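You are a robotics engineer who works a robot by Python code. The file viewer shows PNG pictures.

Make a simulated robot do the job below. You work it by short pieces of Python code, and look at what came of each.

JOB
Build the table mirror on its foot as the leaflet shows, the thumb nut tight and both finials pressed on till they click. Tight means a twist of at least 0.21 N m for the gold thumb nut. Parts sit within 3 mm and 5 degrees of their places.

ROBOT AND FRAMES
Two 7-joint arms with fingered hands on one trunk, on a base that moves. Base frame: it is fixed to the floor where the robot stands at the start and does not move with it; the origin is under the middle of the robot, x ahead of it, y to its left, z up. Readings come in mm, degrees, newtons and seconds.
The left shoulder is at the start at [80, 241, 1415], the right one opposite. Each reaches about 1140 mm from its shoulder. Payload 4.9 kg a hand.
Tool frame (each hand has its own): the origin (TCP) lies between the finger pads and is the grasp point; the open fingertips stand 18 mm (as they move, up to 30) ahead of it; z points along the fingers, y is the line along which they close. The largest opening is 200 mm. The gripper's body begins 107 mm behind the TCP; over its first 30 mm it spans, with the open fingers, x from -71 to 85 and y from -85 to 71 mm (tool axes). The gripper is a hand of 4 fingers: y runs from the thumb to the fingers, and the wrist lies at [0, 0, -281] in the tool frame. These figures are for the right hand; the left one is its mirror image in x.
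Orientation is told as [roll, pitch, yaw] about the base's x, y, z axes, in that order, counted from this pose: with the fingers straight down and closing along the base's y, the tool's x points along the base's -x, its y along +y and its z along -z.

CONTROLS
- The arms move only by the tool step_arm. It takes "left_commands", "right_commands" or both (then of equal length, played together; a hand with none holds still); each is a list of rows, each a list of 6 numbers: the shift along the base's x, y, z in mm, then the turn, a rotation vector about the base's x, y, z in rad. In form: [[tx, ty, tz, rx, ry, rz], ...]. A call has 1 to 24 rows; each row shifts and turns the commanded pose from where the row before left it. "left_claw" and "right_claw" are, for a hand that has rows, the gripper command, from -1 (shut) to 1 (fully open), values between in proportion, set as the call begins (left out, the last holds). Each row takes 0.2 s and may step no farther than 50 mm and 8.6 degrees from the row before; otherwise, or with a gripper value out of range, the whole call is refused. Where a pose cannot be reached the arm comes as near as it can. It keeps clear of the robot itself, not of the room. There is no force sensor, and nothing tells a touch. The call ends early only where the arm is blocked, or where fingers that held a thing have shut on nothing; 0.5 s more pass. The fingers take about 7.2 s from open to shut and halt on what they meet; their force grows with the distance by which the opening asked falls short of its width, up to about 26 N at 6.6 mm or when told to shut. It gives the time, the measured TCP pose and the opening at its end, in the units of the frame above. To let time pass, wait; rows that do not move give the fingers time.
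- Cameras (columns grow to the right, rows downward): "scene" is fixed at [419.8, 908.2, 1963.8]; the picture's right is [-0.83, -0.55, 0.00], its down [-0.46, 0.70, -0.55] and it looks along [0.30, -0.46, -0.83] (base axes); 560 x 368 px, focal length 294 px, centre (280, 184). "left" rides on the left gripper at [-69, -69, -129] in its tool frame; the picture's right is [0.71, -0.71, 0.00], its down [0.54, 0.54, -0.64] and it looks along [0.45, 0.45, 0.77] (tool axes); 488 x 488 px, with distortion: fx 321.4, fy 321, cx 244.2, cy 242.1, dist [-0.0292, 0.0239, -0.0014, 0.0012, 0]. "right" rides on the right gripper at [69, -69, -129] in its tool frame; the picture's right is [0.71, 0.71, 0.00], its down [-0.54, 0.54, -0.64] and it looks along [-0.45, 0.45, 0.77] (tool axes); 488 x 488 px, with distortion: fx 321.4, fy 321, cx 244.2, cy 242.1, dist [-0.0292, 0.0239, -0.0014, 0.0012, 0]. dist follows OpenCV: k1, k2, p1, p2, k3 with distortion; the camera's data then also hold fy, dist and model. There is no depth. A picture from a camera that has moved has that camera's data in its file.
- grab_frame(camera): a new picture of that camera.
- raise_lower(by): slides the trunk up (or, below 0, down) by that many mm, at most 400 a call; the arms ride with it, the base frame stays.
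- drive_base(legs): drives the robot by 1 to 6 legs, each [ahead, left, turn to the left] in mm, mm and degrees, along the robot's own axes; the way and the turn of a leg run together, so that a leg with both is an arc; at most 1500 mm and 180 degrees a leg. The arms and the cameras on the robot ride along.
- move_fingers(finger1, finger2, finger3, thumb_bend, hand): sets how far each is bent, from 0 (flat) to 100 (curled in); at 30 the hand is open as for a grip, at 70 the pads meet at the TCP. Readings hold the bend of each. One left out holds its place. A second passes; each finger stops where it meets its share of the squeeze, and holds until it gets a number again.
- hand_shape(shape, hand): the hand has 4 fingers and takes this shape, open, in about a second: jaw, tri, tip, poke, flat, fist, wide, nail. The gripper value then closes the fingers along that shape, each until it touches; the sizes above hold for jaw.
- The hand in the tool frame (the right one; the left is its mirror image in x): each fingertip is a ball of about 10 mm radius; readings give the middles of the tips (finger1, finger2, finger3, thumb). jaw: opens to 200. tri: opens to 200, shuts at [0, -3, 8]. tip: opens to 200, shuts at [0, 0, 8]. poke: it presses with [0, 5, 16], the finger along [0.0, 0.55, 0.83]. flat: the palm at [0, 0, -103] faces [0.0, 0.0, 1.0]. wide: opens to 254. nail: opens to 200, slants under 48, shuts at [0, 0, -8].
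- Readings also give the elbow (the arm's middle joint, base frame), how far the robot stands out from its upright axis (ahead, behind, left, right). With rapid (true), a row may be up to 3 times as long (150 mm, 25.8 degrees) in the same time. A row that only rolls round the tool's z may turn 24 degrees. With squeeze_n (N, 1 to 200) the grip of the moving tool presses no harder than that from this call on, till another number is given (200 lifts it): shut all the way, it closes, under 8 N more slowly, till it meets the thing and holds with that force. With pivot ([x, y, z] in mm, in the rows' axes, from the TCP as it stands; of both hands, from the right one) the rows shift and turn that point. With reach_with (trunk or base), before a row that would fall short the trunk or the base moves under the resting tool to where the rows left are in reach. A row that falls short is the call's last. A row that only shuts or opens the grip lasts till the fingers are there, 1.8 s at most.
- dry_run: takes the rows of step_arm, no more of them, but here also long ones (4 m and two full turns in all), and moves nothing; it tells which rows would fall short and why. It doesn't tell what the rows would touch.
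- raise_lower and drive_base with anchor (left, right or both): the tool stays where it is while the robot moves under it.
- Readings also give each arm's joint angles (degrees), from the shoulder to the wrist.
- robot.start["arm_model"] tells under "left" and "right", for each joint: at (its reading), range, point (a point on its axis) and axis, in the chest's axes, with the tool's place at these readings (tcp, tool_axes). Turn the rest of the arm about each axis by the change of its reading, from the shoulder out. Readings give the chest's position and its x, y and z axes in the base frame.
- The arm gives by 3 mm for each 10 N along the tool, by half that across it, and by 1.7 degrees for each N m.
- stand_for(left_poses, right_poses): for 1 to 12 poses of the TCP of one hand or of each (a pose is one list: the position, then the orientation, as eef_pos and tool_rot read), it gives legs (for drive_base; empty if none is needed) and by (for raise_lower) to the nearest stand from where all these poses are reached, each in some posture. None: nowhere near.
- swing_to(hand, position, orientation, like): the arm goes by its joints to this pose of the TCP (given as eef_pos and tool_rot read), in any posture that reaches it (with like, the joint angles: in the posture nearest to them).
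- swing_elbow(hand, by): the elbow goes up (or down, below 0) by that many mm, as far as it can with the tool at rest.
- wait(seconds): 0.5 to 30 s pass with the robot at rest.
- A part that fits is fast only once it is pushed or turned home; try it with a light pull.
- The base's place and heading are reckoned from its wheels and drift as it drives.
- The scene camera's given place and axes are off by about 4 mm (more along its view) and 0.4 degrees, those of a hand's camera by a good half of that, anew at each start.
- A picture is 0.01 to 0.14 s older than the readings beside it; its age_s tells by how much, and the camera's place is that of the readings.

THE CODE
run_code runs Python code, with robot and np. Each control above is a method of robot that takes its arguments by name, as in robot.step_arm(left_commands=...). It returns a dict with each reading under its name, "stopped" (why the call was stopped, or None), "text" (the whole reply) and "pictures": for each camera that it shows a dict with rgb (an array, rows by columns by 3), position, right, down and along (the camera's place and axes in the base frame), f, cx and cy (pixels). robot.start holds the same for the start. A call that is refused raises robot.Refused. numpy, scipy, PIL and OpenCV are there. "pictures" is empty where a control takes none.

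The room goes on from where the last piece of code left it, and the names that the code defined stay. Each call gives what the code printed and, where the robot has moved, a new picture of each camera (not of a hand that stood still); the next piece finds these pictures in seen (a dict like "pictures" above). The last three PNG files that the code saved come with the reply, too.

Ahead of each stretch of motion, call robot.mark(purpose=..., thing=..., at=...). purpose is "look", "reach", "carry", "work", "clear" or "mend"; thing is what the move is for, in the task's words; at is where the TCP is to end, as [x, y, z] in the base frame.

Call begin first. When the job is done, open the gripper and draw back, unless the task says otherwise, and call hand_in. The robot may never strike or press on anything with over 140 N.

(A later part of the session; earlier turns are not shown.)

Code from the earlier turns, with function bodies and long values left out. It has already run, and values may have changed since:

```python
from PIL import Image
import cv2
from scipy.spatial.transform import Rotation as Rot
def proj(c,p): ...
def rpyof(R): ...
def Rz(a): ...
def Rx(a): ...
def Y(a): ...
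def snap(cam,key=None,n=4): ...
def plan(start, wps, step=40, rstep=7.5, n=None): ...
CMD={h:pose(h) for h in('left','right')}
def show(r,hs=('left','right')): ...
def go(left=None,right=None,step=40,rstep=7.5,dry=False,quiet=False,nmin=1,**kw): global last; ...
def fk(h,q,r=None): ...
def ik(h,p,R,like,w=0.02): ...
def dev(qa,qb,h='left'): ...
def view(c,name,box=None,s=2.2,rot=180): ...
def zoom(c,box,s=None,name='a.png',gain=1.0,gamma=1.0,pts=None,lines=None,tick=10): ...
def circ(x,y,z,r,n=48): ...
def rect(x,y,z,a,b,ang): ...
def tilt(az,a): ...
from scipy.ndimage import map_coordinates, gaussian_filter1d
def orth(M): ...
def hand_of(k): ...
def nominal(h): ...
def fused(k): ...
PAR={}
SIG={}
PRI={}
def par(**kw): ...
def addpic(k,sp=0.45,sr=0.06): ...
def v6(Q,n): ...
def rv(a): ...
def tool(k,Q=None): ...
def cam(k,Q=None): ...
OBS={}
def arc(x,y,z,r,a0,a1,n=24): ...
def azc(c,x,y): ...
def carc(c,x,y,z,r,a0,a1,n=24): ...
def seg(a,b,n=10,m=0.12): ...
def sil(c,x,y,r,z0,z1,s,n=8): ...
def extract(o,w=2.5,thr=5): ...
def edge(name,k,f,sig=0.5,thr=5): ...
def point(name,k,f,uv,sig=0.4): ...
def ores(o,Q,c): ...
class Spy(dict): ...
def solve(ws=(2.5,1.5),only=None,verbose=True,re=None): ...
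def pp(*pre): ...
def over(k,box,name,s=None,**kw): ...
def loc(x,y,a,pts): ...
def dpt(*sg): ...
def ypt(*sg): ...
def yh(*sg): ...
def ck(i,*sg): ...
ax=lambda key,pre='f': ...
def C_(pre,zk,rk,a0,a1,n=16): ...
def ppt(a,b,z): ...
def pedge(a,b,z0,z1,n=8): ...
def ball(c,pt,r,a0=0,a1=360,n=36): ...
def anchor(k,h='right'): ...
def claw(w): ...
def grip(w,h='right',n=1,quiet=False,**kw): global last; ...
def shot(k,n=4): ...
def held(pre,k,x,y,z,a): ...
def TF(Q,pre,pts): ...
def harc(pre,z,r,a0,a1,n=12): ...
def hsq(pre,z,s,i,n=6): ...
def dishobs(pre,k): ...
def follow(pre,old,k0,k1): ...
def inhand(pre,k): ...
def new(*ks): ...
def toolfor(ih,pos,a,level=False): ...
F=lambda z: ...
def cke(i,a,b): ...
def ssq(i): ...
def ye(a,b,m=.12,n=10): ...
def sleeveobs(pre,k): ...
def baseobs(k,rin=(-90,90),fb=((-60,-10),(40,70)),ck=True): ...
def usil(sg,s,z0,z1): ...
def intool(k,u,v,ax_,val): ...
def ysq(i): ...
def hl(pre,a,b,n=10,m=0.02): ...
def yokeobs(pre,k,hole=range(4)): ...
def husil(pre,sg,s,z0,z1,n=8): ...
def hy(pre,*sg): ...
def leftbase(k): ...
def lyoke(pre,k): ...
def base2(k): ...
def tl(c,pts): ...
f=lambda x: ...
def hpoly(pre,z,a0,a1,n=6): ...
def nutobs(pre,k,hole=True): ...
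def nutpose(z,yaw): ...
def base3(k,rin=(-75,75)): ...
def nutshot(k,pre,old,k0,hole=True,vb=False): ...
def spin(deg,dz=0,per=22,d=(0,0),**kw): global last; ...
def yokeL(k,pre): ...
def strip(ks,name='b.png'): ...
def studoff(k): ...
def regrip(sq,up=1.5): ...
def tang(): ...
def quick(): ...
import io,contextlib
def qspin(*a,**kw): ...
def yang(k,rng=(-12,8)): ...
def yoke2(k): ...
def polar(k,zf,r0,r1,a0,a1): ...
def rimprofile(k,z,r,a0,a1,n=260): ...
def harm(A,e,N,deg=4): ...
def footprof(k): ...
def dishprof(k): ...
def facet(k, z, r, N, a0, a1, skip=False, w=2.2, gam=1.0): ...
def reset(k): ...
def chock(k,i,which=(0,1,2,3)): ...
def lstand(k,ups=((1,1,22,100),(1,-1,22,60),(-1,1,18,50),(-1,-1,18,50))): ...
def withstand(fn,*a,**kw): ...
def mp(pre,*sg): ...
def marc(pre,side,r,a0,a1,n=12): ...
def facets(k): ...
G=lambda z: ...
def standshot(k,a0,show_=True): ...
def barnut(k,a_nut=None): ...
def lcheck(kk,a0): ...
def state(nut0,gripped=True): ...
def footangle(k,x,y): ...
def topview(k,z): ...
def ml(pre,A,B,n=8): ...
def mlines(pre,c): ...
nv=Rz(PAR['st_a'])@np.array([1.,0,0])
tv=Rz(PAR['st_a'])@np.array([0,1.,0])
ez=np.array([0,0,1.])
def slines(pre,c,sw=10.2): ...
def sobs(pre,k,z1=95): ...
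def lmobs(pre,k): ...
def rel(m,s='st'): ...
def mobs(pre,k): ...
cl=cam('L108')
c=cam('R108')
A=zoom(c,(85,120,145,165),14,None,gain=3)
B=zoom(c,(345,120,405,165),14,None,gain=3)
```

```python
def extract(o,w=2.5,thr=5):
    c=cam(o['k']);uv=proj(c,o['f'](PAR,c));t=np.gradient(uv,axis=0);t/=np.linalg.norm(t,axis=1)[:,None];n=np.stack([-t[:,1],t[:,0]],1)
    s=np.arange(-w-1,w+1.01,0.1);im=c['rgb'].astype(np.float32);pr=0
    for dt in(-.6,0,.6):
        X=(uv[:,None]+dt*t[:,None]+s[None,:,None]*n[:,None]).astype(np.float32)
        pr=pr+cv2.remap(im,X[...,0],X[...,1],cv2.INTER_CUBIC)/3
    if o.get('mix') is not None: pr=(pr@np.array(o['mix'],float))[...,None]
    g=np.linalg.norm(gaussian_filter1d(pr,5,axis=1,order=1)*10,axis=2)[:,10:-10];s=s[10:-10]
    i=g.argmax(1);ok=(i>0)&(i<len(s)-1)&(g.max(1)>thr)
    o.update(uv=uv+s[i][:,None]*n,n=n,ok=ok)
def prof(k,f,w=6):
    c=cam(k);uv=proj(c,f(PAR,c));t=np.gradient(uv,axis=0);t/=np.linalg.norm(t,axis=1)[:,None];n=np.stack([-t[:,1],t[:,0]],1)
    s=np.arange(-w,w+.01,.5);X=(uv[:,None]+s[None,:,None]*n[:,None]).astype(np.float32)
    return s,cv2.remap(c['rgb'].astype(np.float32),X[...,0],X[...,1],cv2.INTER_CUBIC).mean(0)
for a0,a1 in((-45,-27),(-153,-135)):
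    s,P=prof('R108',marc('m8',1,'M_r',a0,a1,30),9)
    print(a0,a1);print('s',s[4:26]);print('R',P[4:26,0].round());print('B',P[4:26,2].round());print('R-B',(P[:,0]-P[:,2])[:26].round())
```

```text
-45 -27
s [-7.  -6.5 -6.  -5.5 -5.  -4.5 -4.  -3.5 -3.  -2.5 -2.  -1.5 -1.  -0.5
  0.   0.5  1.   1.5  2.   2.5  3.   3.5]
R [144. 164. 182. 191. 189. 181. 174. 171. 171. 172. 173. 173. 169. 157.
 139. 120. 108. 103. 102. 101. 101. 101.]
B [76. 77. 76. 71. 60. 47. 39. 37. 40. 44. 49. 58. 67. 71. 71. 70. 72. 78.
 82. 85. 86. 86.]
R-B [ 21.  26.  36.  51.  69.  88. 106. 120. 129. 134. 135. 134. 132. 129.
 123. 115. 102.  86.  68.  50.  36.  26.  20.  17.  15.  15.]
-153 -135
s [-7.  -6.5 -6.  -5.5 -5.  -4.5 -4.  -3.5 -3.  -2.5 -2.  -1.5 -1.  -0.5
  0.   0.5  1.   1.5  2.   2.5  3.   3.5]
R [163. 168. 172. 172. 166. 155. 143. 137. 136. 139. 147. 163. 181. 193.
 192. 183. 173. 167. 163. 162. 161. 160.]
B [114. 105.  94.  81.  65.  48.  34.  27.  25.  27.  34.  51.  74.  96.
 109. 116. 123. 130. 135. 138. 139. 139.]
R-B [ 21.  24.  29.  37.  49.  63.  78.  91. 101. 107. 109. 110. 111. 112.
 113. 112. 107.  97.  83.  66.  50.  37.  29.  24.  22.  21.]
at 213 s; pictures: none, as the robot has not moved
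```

```python
par(sl_w=(10.2,1),sl_z=(106,3))
def slp(Q,pre,sg,z,side=1): return TF(Q,pre,[[side*Q['sl_w']/2,sg*(Q['y_u']-np.sqrt(Q['u_r']**2-Q['sl_w']**2/4)),zz] for zz in np.atleast_1d(z)])
def mobs(pre,k):
    edge('t2',k,marc(pre,-1,'M_r',46,126,24));edge('tg',k,marc(pre,1,'M_g',68,124,18))
    edge('oL',k,marc(pre,1,'M_r',-52,-21,12));edge('oR',k,marc(pre,1,'M_r',-154,-128,12));edge('oM',k,marc(pre,1,'M_r',-76,-62,5));edge('oN',k,marc(pre,1,'M_r',-120,-104,5))
    for n in('oL','oR','oM','oN'): OBS[k+':'+n]['mix']=(1,0,-1)
mobs('m8','R108');mobs('m7','R107')
point('sl','R108',lambda Q,c:np.vstack([slp(Q,'st',1,Q['sl_z']),slp(Q,'st',-1,Q['sl_z'])]),[(127.9,139.9),(370.3,143.7)],.3)
edge('sle','R108',lambda Q,c:slp(Q,'st',1,np.linspace(110,118,5)),thr=2)
solve(ws=(2,1.5),verbose=new('R108','R107'),re=new('R108','R107'));pp('m8_','m7_','st_','M_','sl_','u_r','y_u');rel('m8')
for m,k in(('m7','R107'),('m8','R108')):
    t,M=inhand(m,k);print(t.round(2),Rot.from_matrix(Y(135)@M).as_rotvec()*180/np.pi)
```

```text
R107:t2[24] +0.04/0.13; R107:tg[17] -0.06/0.17; R107:oL[12] -0.05/0.19; R107:oR[9] -0.27/0.48; R107:oM[3] +0.98/1.15; R108:ck00[6] +0.14/0.20; R108:ck01[6] -0.21/0.24; R108:ck30[6] -0.27/0.29; R108:ck31[6] +0.36/0.37; R108:dr[20] -0.10/0.16; R108:e0[10] -0.08/0.11; R108:e2[10] +0.02/0.12; R108:e1[5] +0.14/0.19; R108:e1b[5] +0.14/0.50; R108:u11[8] -0.02/0.05; R108:u1-1[8] +0.11/0.13; R108:u-11[7] -0.02/0.42; R108:u-1-1[8] +0.01/0.07; R108:t2[22] -0.05/0.21; R108:tg[17] +0.09/0.19; R108:oL[12] +0.10/0.12; R108:oR[12] -0.05/0.12; R108:oM[5] -0.09/0.11; R108:oN[5] -0.10/0.17; R108:pc[4] -0.11/0.28; R107:oN[5] +0.18/0.21; R108:sl[4] -0.03/0.05; R108:sle[5] -0.03/0.05
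y_u=90.90±0.09, y_ur=9.00±0.00, u_r=9.75±0.03, st_x=640.83±0.16, st_y=413.43±0.16, st_z=957.18±0.51, st_a=-14.81±0.07, st_rx=-0.06±0.09, st_ry=-0.03±0.11, M_r=74.85±0.14, M_t=12.19±0.11, M_l=98.44±0.17, M_s=9.48±0.13, M_g=69.89±0.16, m7_x=692.49±0.54, m7_y=97.44±0.48, m7_z=1018.56±0.80, m7_a=3.49±0.10, m7_rx=0.07±2.50, m7_ry=0.41±0.21, m8_x=640.16±0.27, m8_y=413.52±0.22, m8_z=1093.97±0.57, m8_a=-13.55±0.09, m8_rx=0.90±0.18, m8_ry=-0.38±0.11, sl_w=10.27±0.23, sl_z=105.81±0.52
pin+ [ -2.55  90.76 138.4 ] centre [ -0.55  -0.2  136.8 ] pin- [  1.44 -91.17 135.2 ] lean -0.09 yaw 1.26
[ 1.07  1.55 51.67] [0.17 0.23 0.14]
[ 1.18  1.52 52.06] [ 0.35 -0.13  0.63]
at 213 s; pictures: none, as the robot has not moved
```

```python
def frame(pre):
    O=TF(PAR,pre,[0,0,0])[0];return O,(TF(PAR,pre,np.eye(3))-O).T
def mtarget(pre,k,pos,roll=0,yaw=0,lean=0,s='st'):
    O,A=frame(s);t,M=inhand(pre,k);Rm=A@rv(np.array([roll,lean,0.]))@Rz(yaw);R=Rm@M.T
    return O+A@np.array(pos,float)-R@t,R
def findpc(k,ref='R108'):
    # the pin's end edge beside the knuckle
    pass
def mshot(n,old,pc=True):
    k=f'R{n}';kk=f'L{n}';pre=f'm{n-100}'
    with contextlib.redirect_stdout(io.StringIO()): shot(k);shot(kk)
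    follow(pre,f'm{old-100}',f'R{old}',k);PRI[pre+'_rx']=PAR[pre+'_rx'];PRI[pre+'_ry']=PAR[pre+'_ry']
    sobs('st',k,98);mobs(pre,k);lstand(kk,ups=((1,1,22,100),(1,-1,22,100),(-1,1,18,40),(-1,-1,18,40)));lmobs(pre,kk)
    edge('pt',kk,ml(pre,(-1,.8,1),(-1,.97,1),6))
    solve(ws=(3,2,1.5),verbose=new(k,kk),re=new(k,kk));pp(pre+'_','st_',k);rel(pre);print('tool',tool(k)[0],rpyof(tool(k)[1]),'cmd',CMD['right'][0],rpyof(CMD['right'][1]))
    mpics(n)
def mpics(n):
    k=f'R{n}';kk=f'L{n}';pre=f'm{n-100}';c=cam(k);cl=cam(kk)
    A=zoom(c,(385,140,425,180),14,None,lines=mlines(pre,c)+slines('st',c));B=zoom(c,(385,140,425,180),14,None)
    C=zoom(cl,(255,350,295,390),14,None,lines=mlines(pre,cl)[3:]);D=zoom(cl,(255,350,295,390),14,None,gain=1.3)
    E=zoom(cl,(178,358,218,398),14,None,lines=mlines(pre,cl)[3:],gain=1.5);F=zoom(cl,(178,358,218,398),14,None,gain=2)
    Image.fromarray(np.vstack([np.hstack([A,C,E]),np.hstack([B,D,F])])).save('a.png')
anchor('R108')
p,R=mtarget('m8','R108',(0,0,132.6),roll=1.0);print(p,rpyof(R))
go(right=[(p,R)],nmin=3)
mshot(109,108)
```

```text
[ 641.42  414.79 1141.86] [ -0.36  -0.5  119.57]
t 214.3 stopped None
right [641.2, 414.4, 1140.6] [-0.2, -0.3, 119.0] w 23.4 jaw [68.0, 67.0, 67.0, 65.0] 
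   tips [[18.0, -1.5, 6.0], [-1.5, 18.5, 6.7], [-18.1, 1.5, 6.7], [-0.2, -17.7, 6.9]] 
   q [13.2, 89.6, -88.5, 106.8, 89.9, -91.0, -115.5] elbow [623.5, -5.7, 1414.1] cmd [ 641.42  414.79 1141.86] [ -0.36  -0.5  119.57]
R109:ck00[6] +0.20/0.22; R109:ck01[6] -0.26/0.30; R109:ck30[6] -0.23/0.24; R109:ck31[6] +0.43/0.44; R109:dr[20] -0.06/0.11; R109:e0[10] -0.12/0.15; R109:e2[10] -0.06/0.15; R109:e1[5] -0.09/0.52; R109:e1b[5] +0.00/0.50; R109:u11[8] -0.03/0.06; R109:u1-1[7] +0.04/0.28; R109:u-11[8] +0.02/0.54; R109:u-1-1[8] -0.04/0.06; R109:t2[24] -0.03/0.12; R109:tg[17] +0.04/0.18; R109:oL[12] +0.05/0.12; R109:oR[12] +0.00/0.10; R109:oM[5] -0.07/0.08; R109:oN[5] -0.03/0.11; L109:fbot[6] +0.06/0.14; L109:fbot2[6] -0.08/0.12; L109:u11[8] +0.11/0.17; L109:u1-1[8] -0.09/0.14; L109:u-11[8] +0.18/0.21; L109:u-1-1[8] -0.17/0.20; L109:b1[14] +0.04/0.15; L109:b3[6] -0.02/0.05; L109:mo[10] +0.04/0.27; L109:mo2[4] +0.15/0.19; L109:pa[5] +0.37/0.96; L109:pe[3] +0.19/0.19; L109:pt[6] -0.02/0.14
st_x=640.84±0.15, st_y=413.51±0.14, st_z=957.12±0.50, st_a=-14.85±0.06, st_rx=-0.03±0.08, st_ry=-0.04±0.10, R109_0=-0.06±0.20, R109_1=-0.17±0.21, R109_2=-0.12±0.31, R109_3=0.02±0.05, R109_4=0.04±0.05, R109_5=0.05±0.05, m9_x=641.48±0.26, m9_y=413.00±0.22, m9_z=1088.87±0.58, m9_a=-15.07±0.09, m9_rx=0.75±0.28, m9_ry=-0.27±0.14
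pin+ [  1.2   90.6  133.05] centre [  0.85  -0.39 131.75] pin- [  0.51 -91.38 130.45] lean -0.02 yaw -0.22
tool [ 642.3   414.38 1141.18] [ -0.17  -0.32 119.1 ] cmd [ 641.42  414.79 1141.86] [ -0.36  -0.5  119.57]
at 214 s; pictures: scene, right, a.png
```

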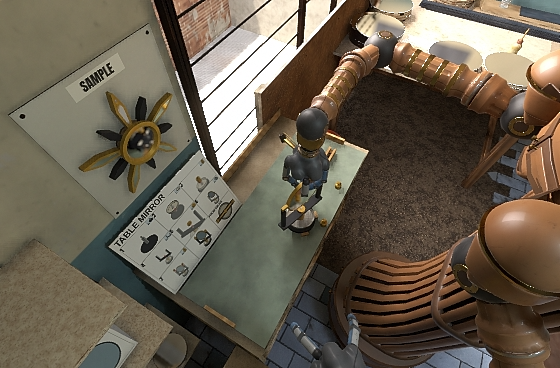

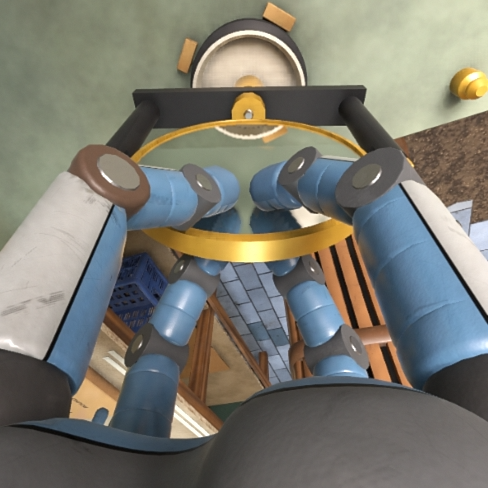

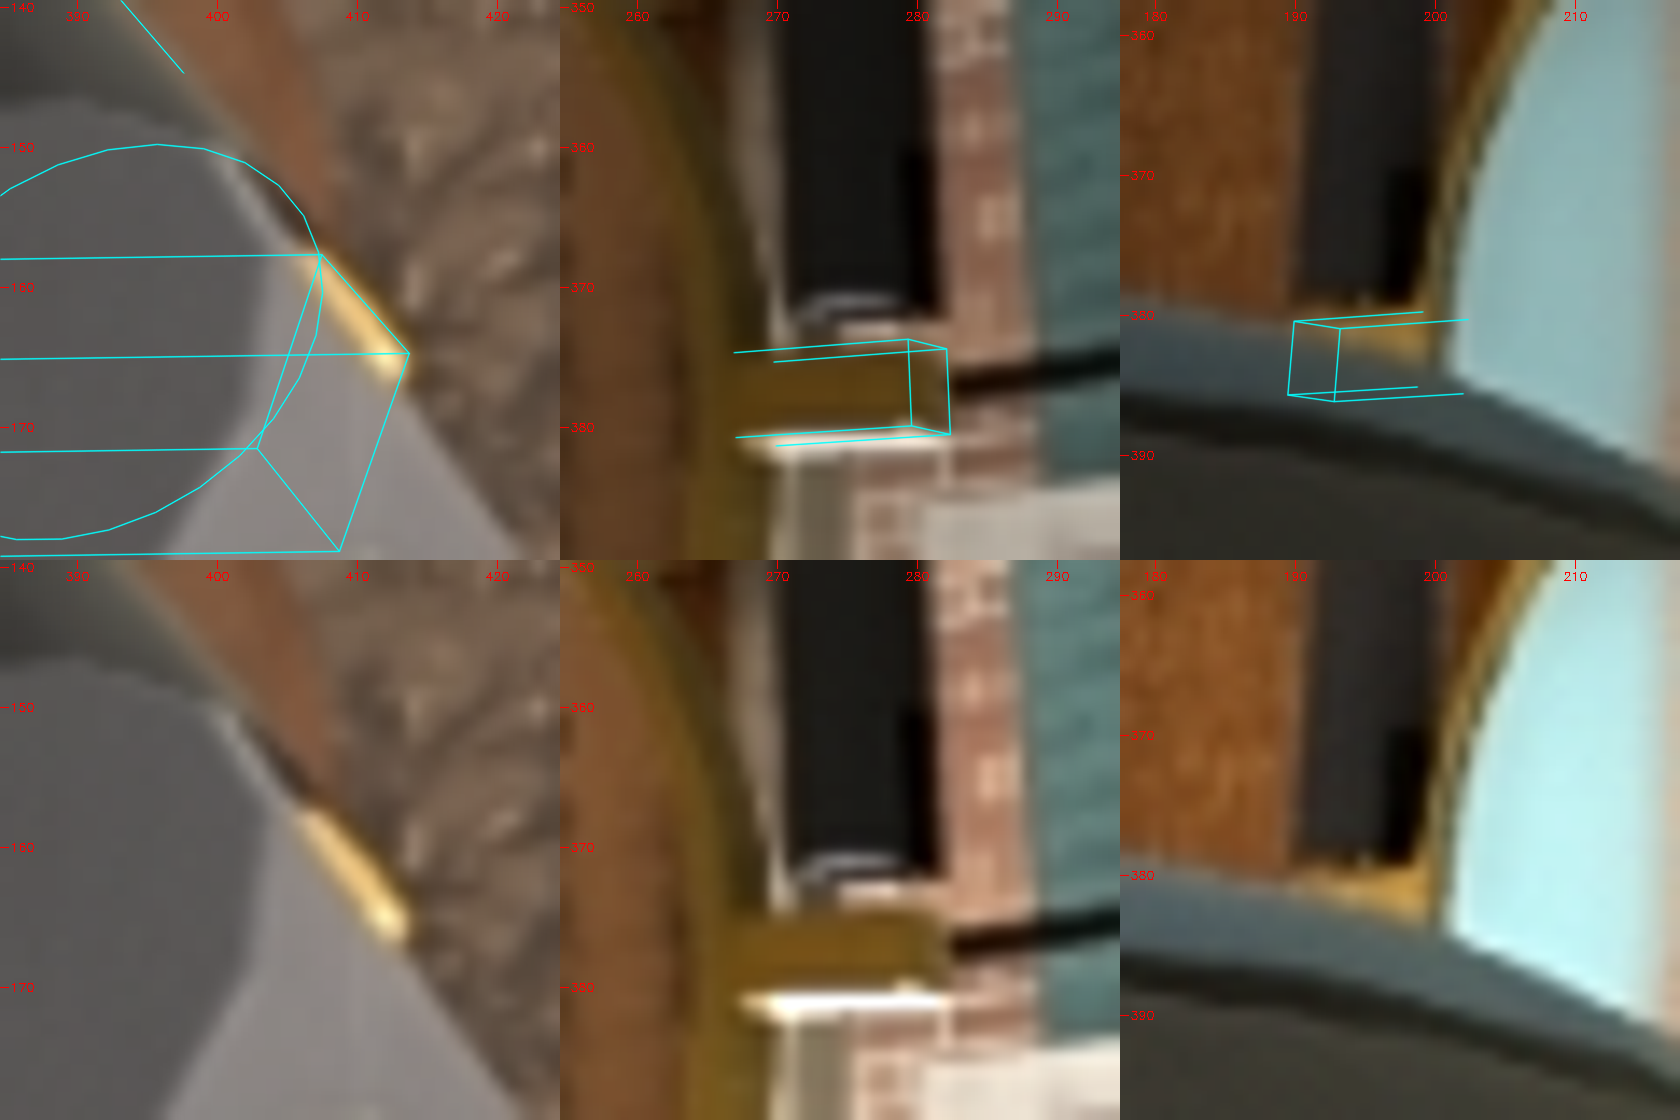

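```python
point('pc','R109',mp('m9',(1,-1,-1),(1,-1,1)),[(407.5,157.9),(413.8,165.6)],.4)
solve(ws=(1.5,),verbose=False,re=new('R109'));rel('m9')
anchor('R109')
p1,R1_=mtarget('m9','R109',(0,0,131.7),roll=PAR['m9_rx']*np.cos(np.radians(15))-PAR['m9_ry']*np.sin(np.radians(15)));print(p1,rpyof(R1_))
go(right=[(p1,R1_),(p1-[0,0,.2],R1_),(p1-[0,0,1.5],R1_),(p1-[0,0,3.3],R1_)])
mshot(110,109)
```

```text
pin+ [  1.23  90.59 132.88] centre [  0.84  -0.4  131.82] pin- [  0.46 -91.39 130.77] lean -0.03 yaw -0.24
[ 641.61  414.98 1141.09] [ -0.14  -0.32 119.34]
t 215.6 stopped None
right [642.7, 413.2, 1138.7] [-0.1, -0.4, 119.6] w 23.4 jaw [68.0, 67.0, 67.0, 65.0] 
   tips [[18.0, -1.5, 6.0], [-1.5, 18.5, 6.7], [-18.1, 1.5, 6.7], [-0.2, -17.7, 6.9]] 
   q [13.1, 89.4, -88.7, 106.8, 89.7, -90.9, -115.9] elbow [626.5, -5.2, 1411.7] cmd [ 641.61  414.98 1137.79] [ -0.14  -0.32 119.34]
R110:ck00[6] +0.33/0.34; R110:ck01[6] -0.23/0.28; R110:ck30[6] -0.30/0.31; R110:ck31[6] +0.29/0.30; R110:dr[20] -0.06/0.13; R110:e0[10] +0.03/0.07; R110:e2[10] +0.18/0.20; R110:e1[5] +0.01/0.49; R110:e1b[5] -0.01/0.80; R110:u11[8] +0.01/0.05; R110:u1-1[8] +0.08/0.25; R110:u-11[7] +0.07/0.25; R110:u-1-1[8] +0.22/0.23; R110:t2[24] -0.05/0.18; R110:tg[17] +0.04/0.20; R110:oL[12] +0.02/0.11; R110:oR[12] +0.00/0.07; R110:oM[5] -0.06/0.08; R110:oN[5] +0.00/0.11; L110:fbot[6] +0.04/0.11; L110:fbot2[6] -0.05/0.14; L110:u11[8] +0.01/0.10; L110:u1-1[8] -0.13/0.18; L110:u-11[8] +0.26/0.28; L110:u-1-1[8] -0.07/0.13; L110:b1[14] +0.00/0.09; L110:b3[6] +0.05/0.07; L110:mo[9] -0.01/0.25; L110:mo2[5] +0.04/0.36; L110:pa[6] +0.14/0.69; L110:pe[4] +0.01/0.26; L110:pt[6] +0.07/0.13
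st_x=640.82±0.14, st_y=413.45±0.13, st_z=957.18±0.49, st_a=-14.80±0.05, st_rx=0.00±0.08, st_ry=0.01±0.09, R110_0=-0.21±0.19, R110_1=0.95±0.20, R110_2=-0.70±0.30, R110_3=-0.02±0.05, R110_4=0.01±0.05, R110_5=-0.11±0.05, m10_x=640.82±0.25, m10_y=412.92±0.22, m10_z=1086.23±0.57, m10_a=-14.57±0.09, m10_rx=0.63±0.26, m10_ry=-0.06±0.14
pin+ [ -0.26  90.48 130.04] centre [  0.11  -0.51 129.05] pin- [  0.47 -91.51 128.07] lean 0.09 yaw 0.23
tool [ 641.87  414.27 1138.72] [ -0.06  -0.36 119.5 ] cmd [ 641.61  414.98 1137.79] [ -0.14  -0.32 119.34]
at 216 s; pictures: scene, right, a.png
```

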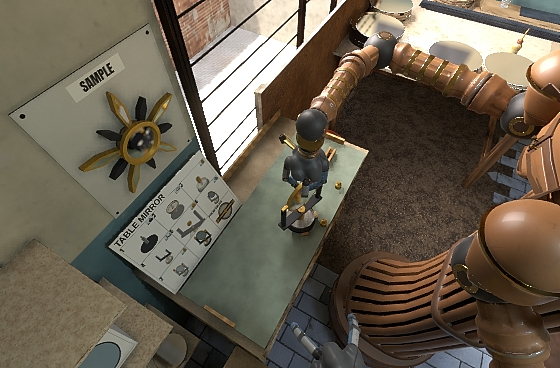

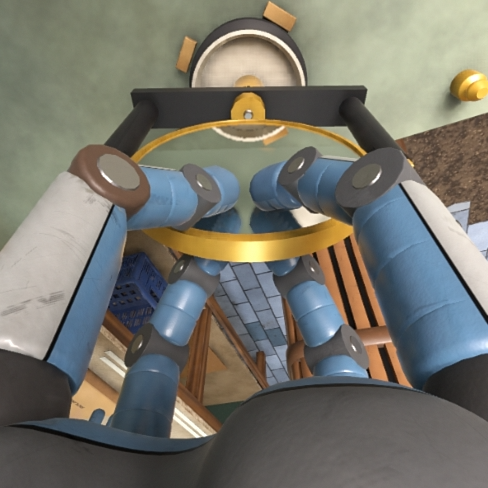

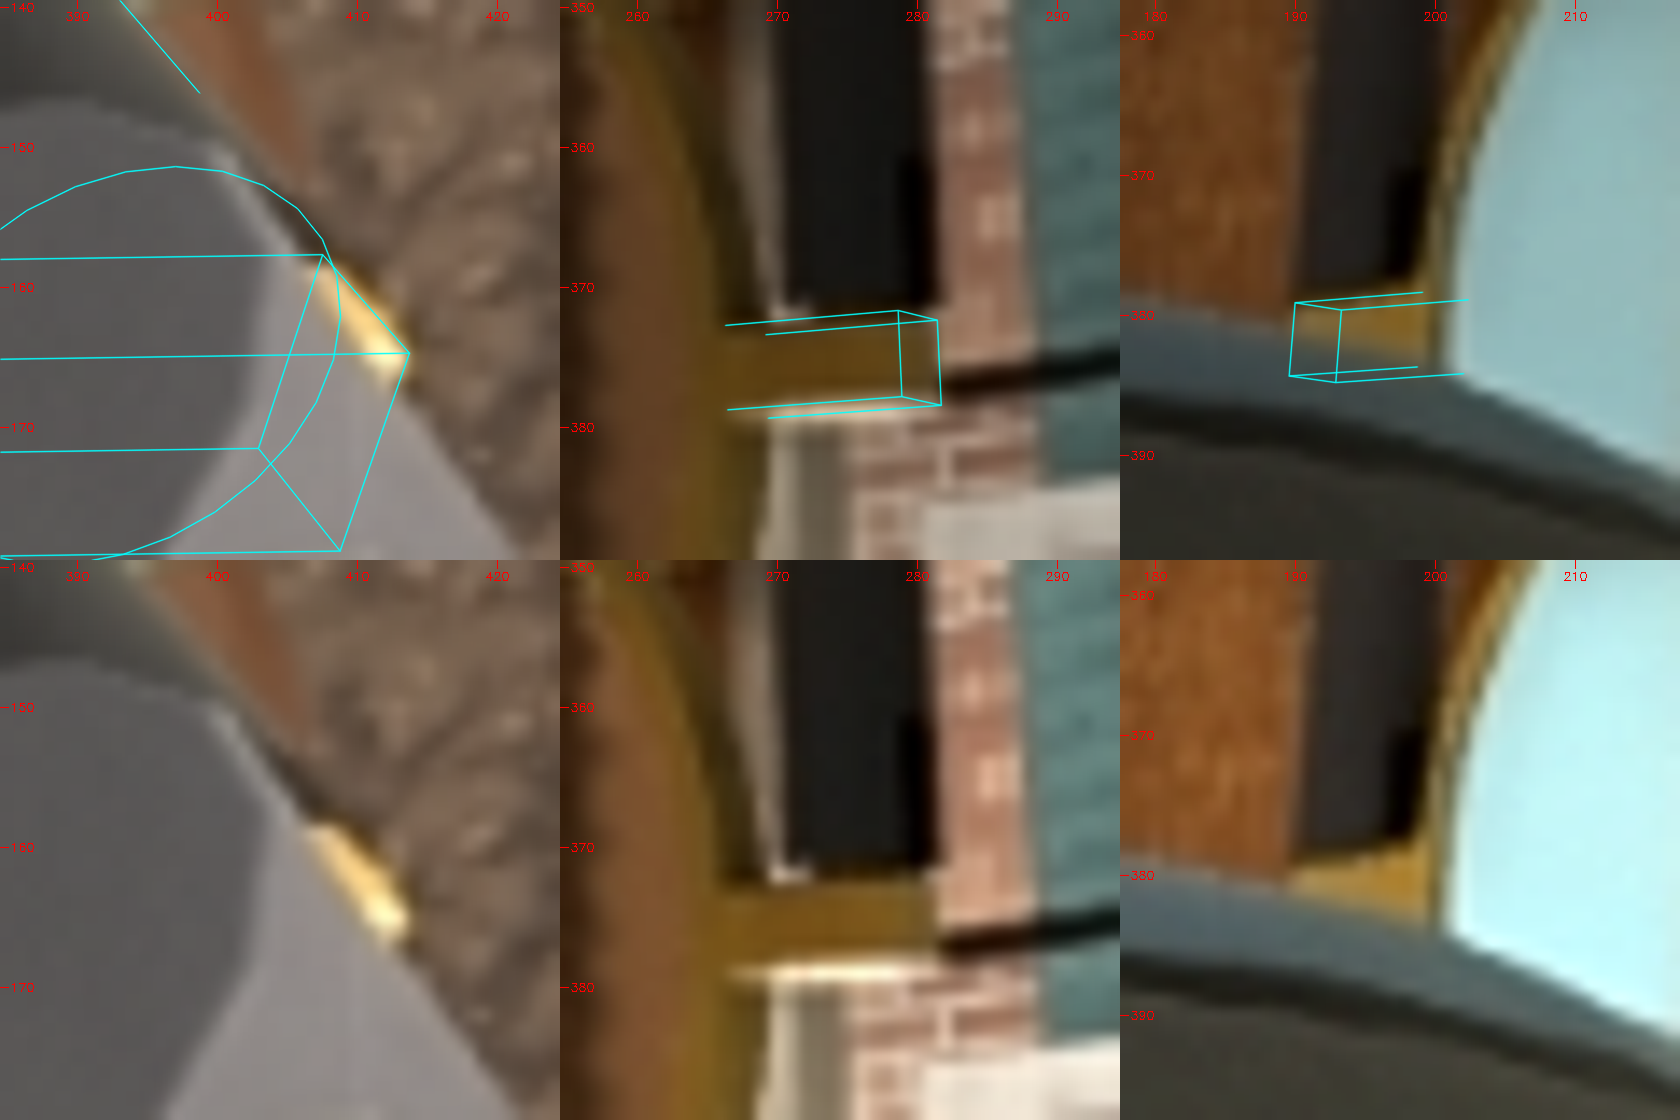

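```python
def nudge(dn=0,dt=0,dz=0,dyaw=0,droll=0,dlean=0,about=None):
    p,R=CMD['right'];Q=rv(nv*droll+tv*dlean+ez*dyaw);o=p-52*ez if about is None else about
    return o+Q@(p-o)+dn*nv+dt*tv+dz*ez,Q@R
p1,R1_=nudge(dn=-.15,dyaw=-.17)
go(right=[(p1,R1_),(p1-[0,0,.8],R1_),(p1-[0,0,2],R1_),(p1-[0,0,3.2],R1_)])
mshot(111,110)
```

```text
t 216.9 stopped None
right [641.9, 414.0, 1134.5] [0.0, -0.2, 119.2] w 23.4 jaw [68.0, 67.0, 67.0, 65.0] 
   tips [[18.0, -1.5, 6.0], [-1.5, 18.5, 6.7], [-18.1, 1.5, 6.7], [-0.2, -17.7, 6.9]] 
   q [13.2, 89.1, -89.0, 106.9, 89.4, -90.8, -115.4] elbow [622.1, -5.5, 1408.2] cmd [ 641.46  415.02 1134.59] [ -0.14  -0.32 119.17]
R111:ck00[6] +0.20/0.22; R111:ck01[6] -0.27/0.35; R111:ck30[6] -0.23/0.25; R111:ck31[6] +0.38/0.39; R111:dr[20] -0.07/0.12; R111:e0[10] -0.08/0.13; R111:e2[10] +0.09/0.16; R111:e1[5] -0.08/0.58; R111:e1b[5] -0.02/0.86; R111:u11[8] -0.07/0.08; R111:u1-1[8] +0.00/0.36; R111:u-11[7] -0.02/0.46; R111:u-1-1[8] +0.02/0.05; R111:t2[24] -0.01/0.13; R111:tg[17] +0.07/0.40; R111:oL[12] +0.02/0.09; R111:oR[12] +0.03/0.13; R111:oM[5] -0.06/0.07; R111:oN[5] -0.04/0.13; L111:fbot[6] +0.02/0.07; L111:fbot2[6] -0.07/0.12; L111:u11[8] +0.14/0.21; L111:u1-1[8] -0.01/0.09; L111:u-11[8] +0.16/0.19; L111:u-1-1[8] -0.15/0.19; L111:b1[14] +0.02/0.11; L111:b3[6] +0.05/0.07; L111:mo[10] +0.08/0.36; L111:mo2[5] -0.19/0.56; L111:pa[5] +0.15/0.49; L111:pe[4] -0.50/0.75; L111:pt[5] +0.22/0.67
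st_x=640.85±0.13, st_y=413.50±0.12, st_z=957.16±0.48, st_a=-14.80±0.05, st_rx=0.00±0.07, st_ry=0.03±0.09, R111_0=-0.56±0.18, R111_1=-0.54±0.19, R111_2=-0.11±0.29, R111_3=-0.00±0.05, R111_4=0.03±0.04, R111_5=0.01±0.04, m11_x=640.64±0.24, m11_y=412.59±0.21, m11_z=1082.42±0.57, m11_a=-14.85±0.09, m11_rx=2.09±0.26, m11_ry=-0.36±0.13
pin+ [  0.03  89.99 128.62] centre [ -0.03  -0.94 125.25] pin- [ -0.1  -91.88 121.89] lean 0.16 yaw -0.04
tool [ 641.55  414.13 1134.6 ] [  0.    -0.31 119.18] cmd [ 641.46  415.02 1134.59] [ -0.14  -0.32 119.17]
at 217 s; pictures: scene, right, a.png
```

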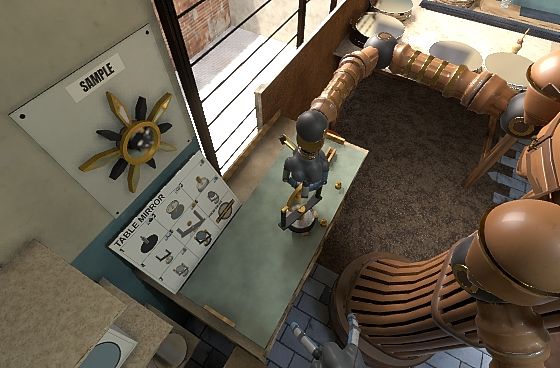

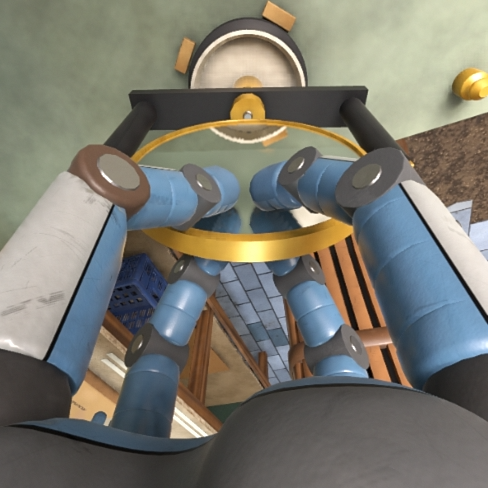

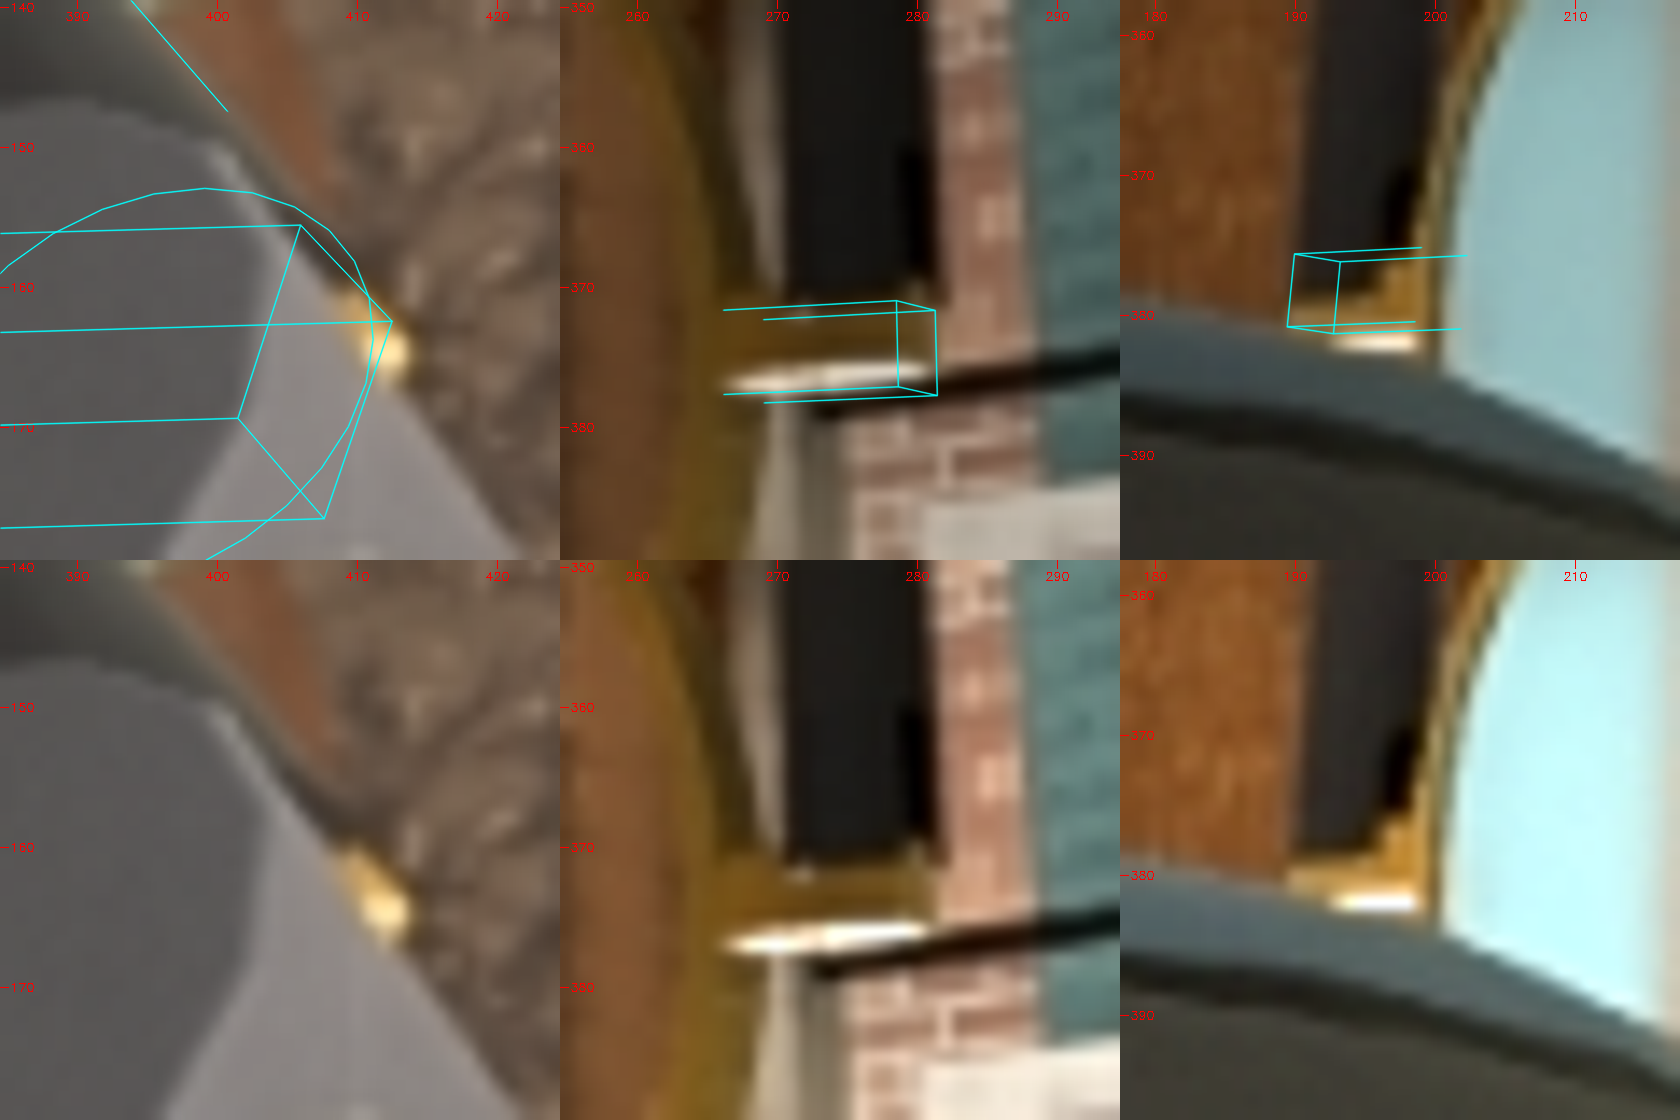

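```python
for n in('pa','pe','pt'): OBS.pop('L111:'+n,None)
PAR['m11_rx']=PRI['m11_rx']=.6;SIG['m11_rx']=.3
def lmobs(pre,k):
    edge('mo',k,marc(pre,1,'M_r',20,55,10));edge('mo2',k,marc(pre,1,'M_r',-72,-55,5));SIG[pre+'_rx']=.3
def mshot(n,old):
    k=f'R{n}';kk=f'L{n}';pre=f'm{n-100}'
    with contextlib.redirect_stdout(io.StringIO()): shot(k);shot(kk)
    follow(pre,f'm{old-100}',f'R{old}',k);PRI[pre+'_rx']=PAR[pre+'_rx'];PRI[pre+'_ry']=PAR[pre+'_ry']
    sobs('st',k,80);mobs(pre,k);lstand(kk,ups=((1,1,22,100),(1,-1,22,80),(-1,1,18,40),(-1,-1,18,40)));lmobs(pre,kk)
    for n_ in('e1','e1b'): OBS.pop(k+':'+n_)
    solve(ws=(3,2,1.5),verbose=new(k,kk),re=new(k,kk));pp(pre+'_','st_',k);rel(pre);print('tool',tool(k)[0],rpyof(tool(k)[1]),'cmd',CMD['right'][0],rpyof(CMD['right'][1]))
    mpics(n)
p1,R1_=nudge(dz=-11,dt=.6,droll=-.4);p2,R2_=nudge(dz=-14.7,dt=.8,droll=-.55)
go(right=[(p1,R1_),(p2,R2_)],step=2.8)
mshot(112,111)
```

```text
t 218.6 stopped None
right [642.7, 415.1, 1120.4] [0.0, 0.2, 119.1] w 23.4 jaw [68.0, 67.0, 67.0, 65.0] 
   tips [[18.0, -1.5, 6.0], [-1.5, 18.5, 6.7], [-18.1, 1.5, 6.7], [0.4, -18.2, 6.0]] 
   q [12.6, 88.2, -90.1, 106.4, 88.1, -90.6, -115.3] elbow [623.2, 0.1, 1400.7] cmd [ 641.79  416.28 1119.89] [  0.24   0.08 119.17]
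R112:ck00[6] +0.17/0.19; R112:ck01[6] -0.25/0.34; R112:ck30[6] -0.30/0.30; R112:ck31[6] +0.25/0.26; R112:dr[20] -0.02/0.10; R112:e0[10] -0.01/0.10; R112:e2[10] +0.04/0.10; R112:u11[8] -0.05/0.07; R112:u1-1[7] -0.01/0.50; R112:u-11[7] +0.05/0.37; R112:u-1-1[8] +0.03/0.05; R112:t2[23] +0.01/0.18; R112:tg[17] -0.01/0.18; R112:oL[12] +0.05/0.12; R112:oR[12] +0.01/0.10; R112:oM[5] -0.13/0.14; R112:oN[5] +0.01/0.11; L112:fbot[6] +0.02/0.07; L112:fbot2[6] -0.03/0.13; L112:u11[8] +0.09/0.15; L112:u1-1[8] -0.04/0.08; L112:u-11[8] +0.16/0.18; L112:u-1-1[8] -0.18/0.20; L112:b1[14] +0.07/0.16; L112:b3[6] +0.06/0.09; L112:mo[9] +0.08/0.21; L112:mo2[5] -0.15/0.41
st_x=640.86±0.13, st_y=413.52±0.12, st_z=957.12±0.48, st_a=-14.81±0.05, st_rx=0.02±0.07, st_ry=0.04±0.09, R112_0=0.14±0.17, R112_1=-0.16±0.18, R112_2=0.11±0.30, R112_3=-0.01±0.05, R112_4=-0.01±0.05, R112_5=-0.01±0.04, m12_x=641.29±0.23, m12_y=413.42±0.21, m12_z=1068.85±0.56, m12_a=-14.85±0.09, m12_rx=0.17±0.30, m12_ry=-0.10±0.13
pin+ [  0.42  91.02 112.02] centre [  0.35   0.02 111.74] pin- [  0.29 -90.97 111.45] lean -0.1 yaw -0.04
tool [ 641.97  415.64 1120.66] [  0.03   0.2  119.13] cmd [ 641.79  416.28 1119.89] [  0.24   0.08 119.17]
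at 219 s; pictures: scene, right, a.png
```

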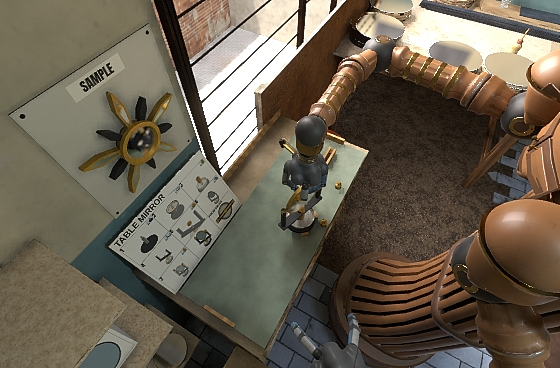

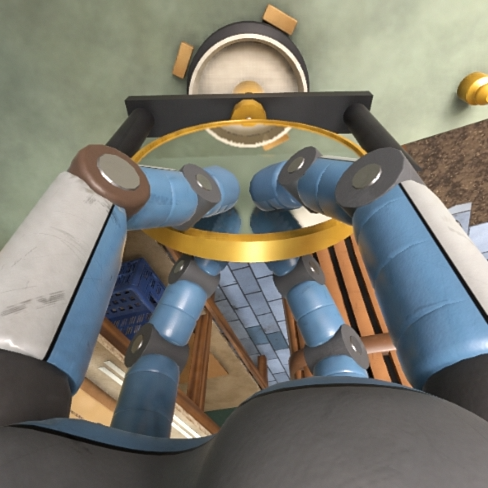

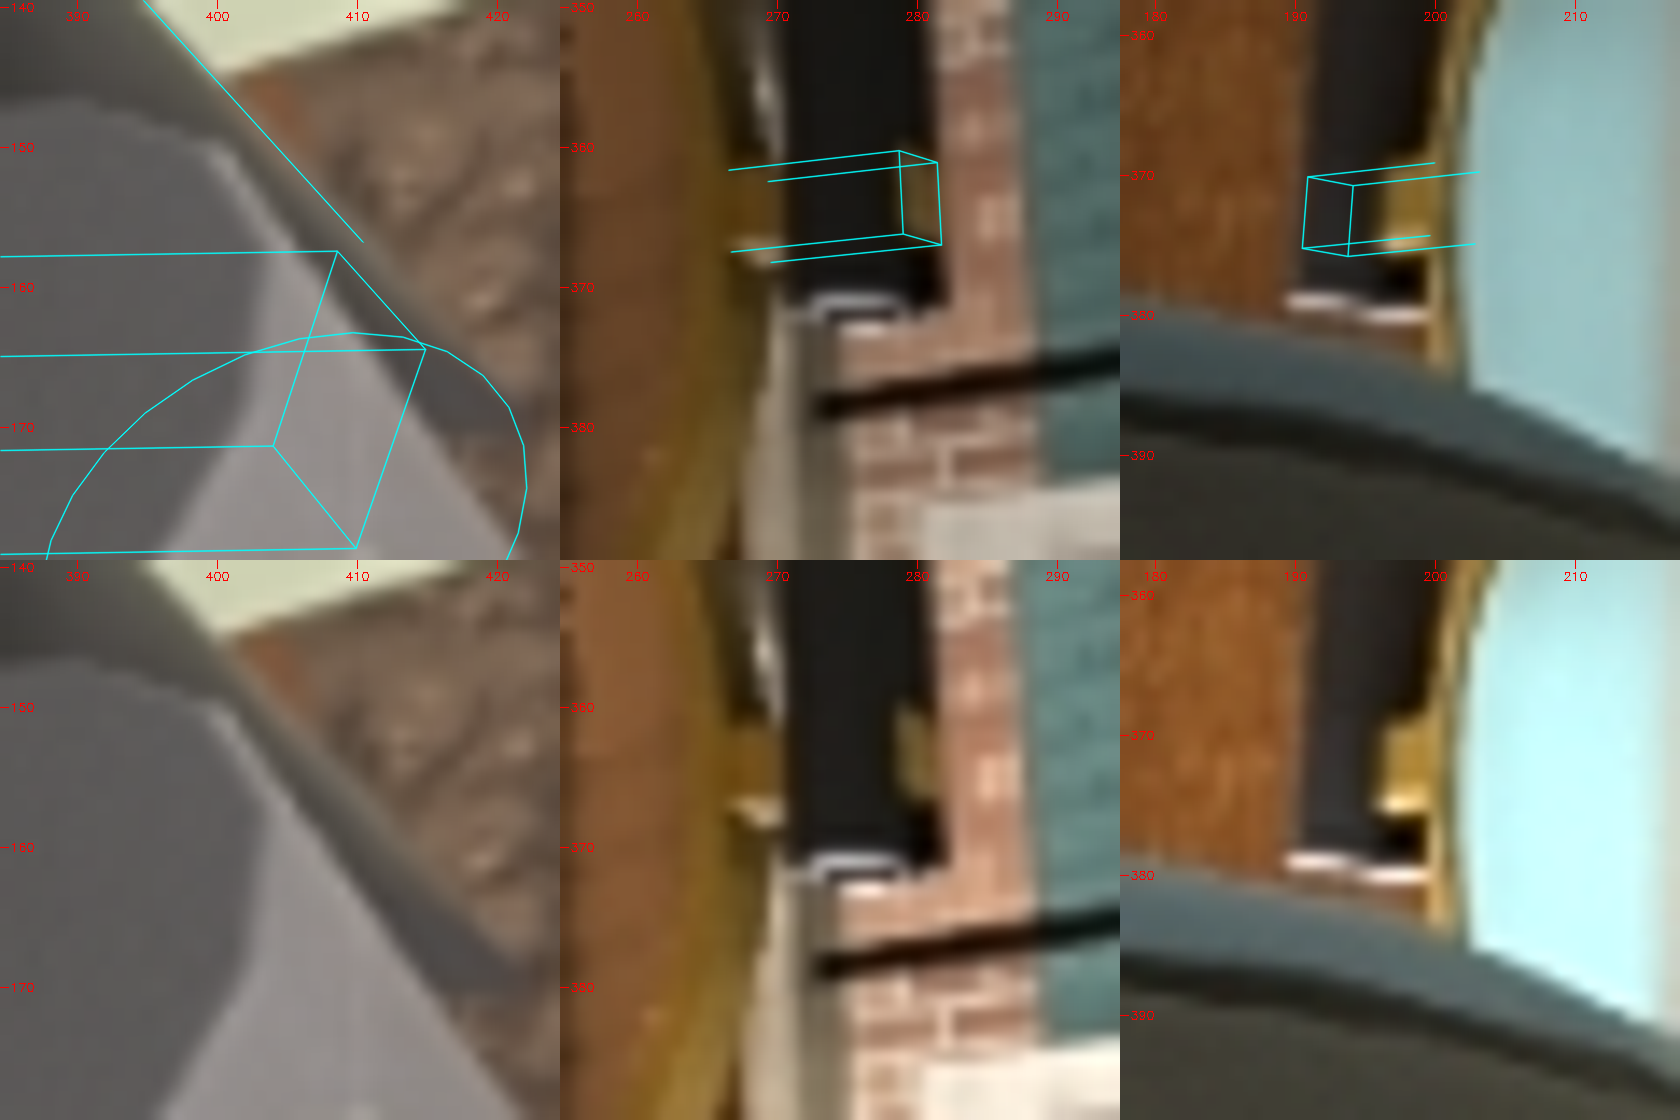

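```python
p1,R1_=nudge(dz=-3,dn=-.2)
go(right=[(p1,R1_)],nmin=3)
mshot(113,112)
```

```text
t 219.7 stopped None
right [642.6, 415.0, 1120.1] [0.1, 0.2, 119.2] w 23.7 jaw [68.0, 67.0, 67.0, 65.0] 
   tips [[18.0, -1.5, 6.0], [-1.5, 18.5, 6.7], [-18.1, 1.5, 6.7], [0.4, -18.2, 6.0]] 
   q [12.7, 88.2, -90.1, 106.5, 88.0, -90.5, -115.4] elbow [627.2, -1.6, 1399.9] cmd [ 641.6   416.33 1116.89] [  0.24   0.08 119.17]
R113:ck00[6] +0.15/0.16; R113:ck01[6] -0.35/0.43; R113:ck30[6] -0.33/0.37; R113:ck31[6] +0.23/0.24; R113:dr[20] -0.01/0.13; R113:e0[10] +0.02/0.10; R113:e2[10] +0.06/0.11; R113:u11[8] -0.08/0.09; R113:u1-1[7] -0.02/0.49; R113:u-11[7] +0.05/0.37; R113:u-1-1[8] +0.04/0.06; R113:t2[24] +0.01/0.18; R113:tg[17] -0.01/0.18; R113:oL[12] +0.04/0.11; R113:oR[12] +0.00/0.11; R113:oM[5] -0.09/0.09; R113:oN[5] +0.03/0.08; L113:fbot[6] +0.06/0.12; L113:fbot2[6] -0.00/0.12; L113:u11[8] +0.07/0.13; L113:u1-1[8] -0.02/0.11; L113:u-11[8] +0.20/0.21; L113:u-1-1[8] -0.17/0.19; L113:b1[14] +0.06/0.14; L113:b3[6] +0.06/0.08; L113:mo[9] +0.10/0.25; L113:mo2[5] -0.06/0.25
st_x=640.86±0.13, st_y=413.54±0.12, st_z=957.09±0.48, st_a=-14.81±0.05, st_rx=0.03±0.06, st_ry=0.06±0.08, R113_0=0.29±0.17, R113_1=-0.03±0.18, R113_2=0.10±0.29, R113_3=-0.01±0.05, R113_4=-0.03±0.05, R113_5=-0.02±0.04, m13_x=641.27±0.23, m13_y=413.50±0.20, m13_z=1068.78±0.56, m13_a=-14.79±0.09, m13_rx=0.19±0.30, m13_ry=-0.01±0.13
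pin+ [  0.25  91.08 111.97] centre [  0.27   0.08 111.7 ] pin- [  0.3  -90.92 111.42] lean -0.03 yaw 0.02
tool [ 642.01  415.65 1120.36] [  0.03   0.2  119.18] cmd [ 641.6   416.33 1116.89] [  0.24   0.08 119.17]
at 220 s; pictures: scene, a.png
```

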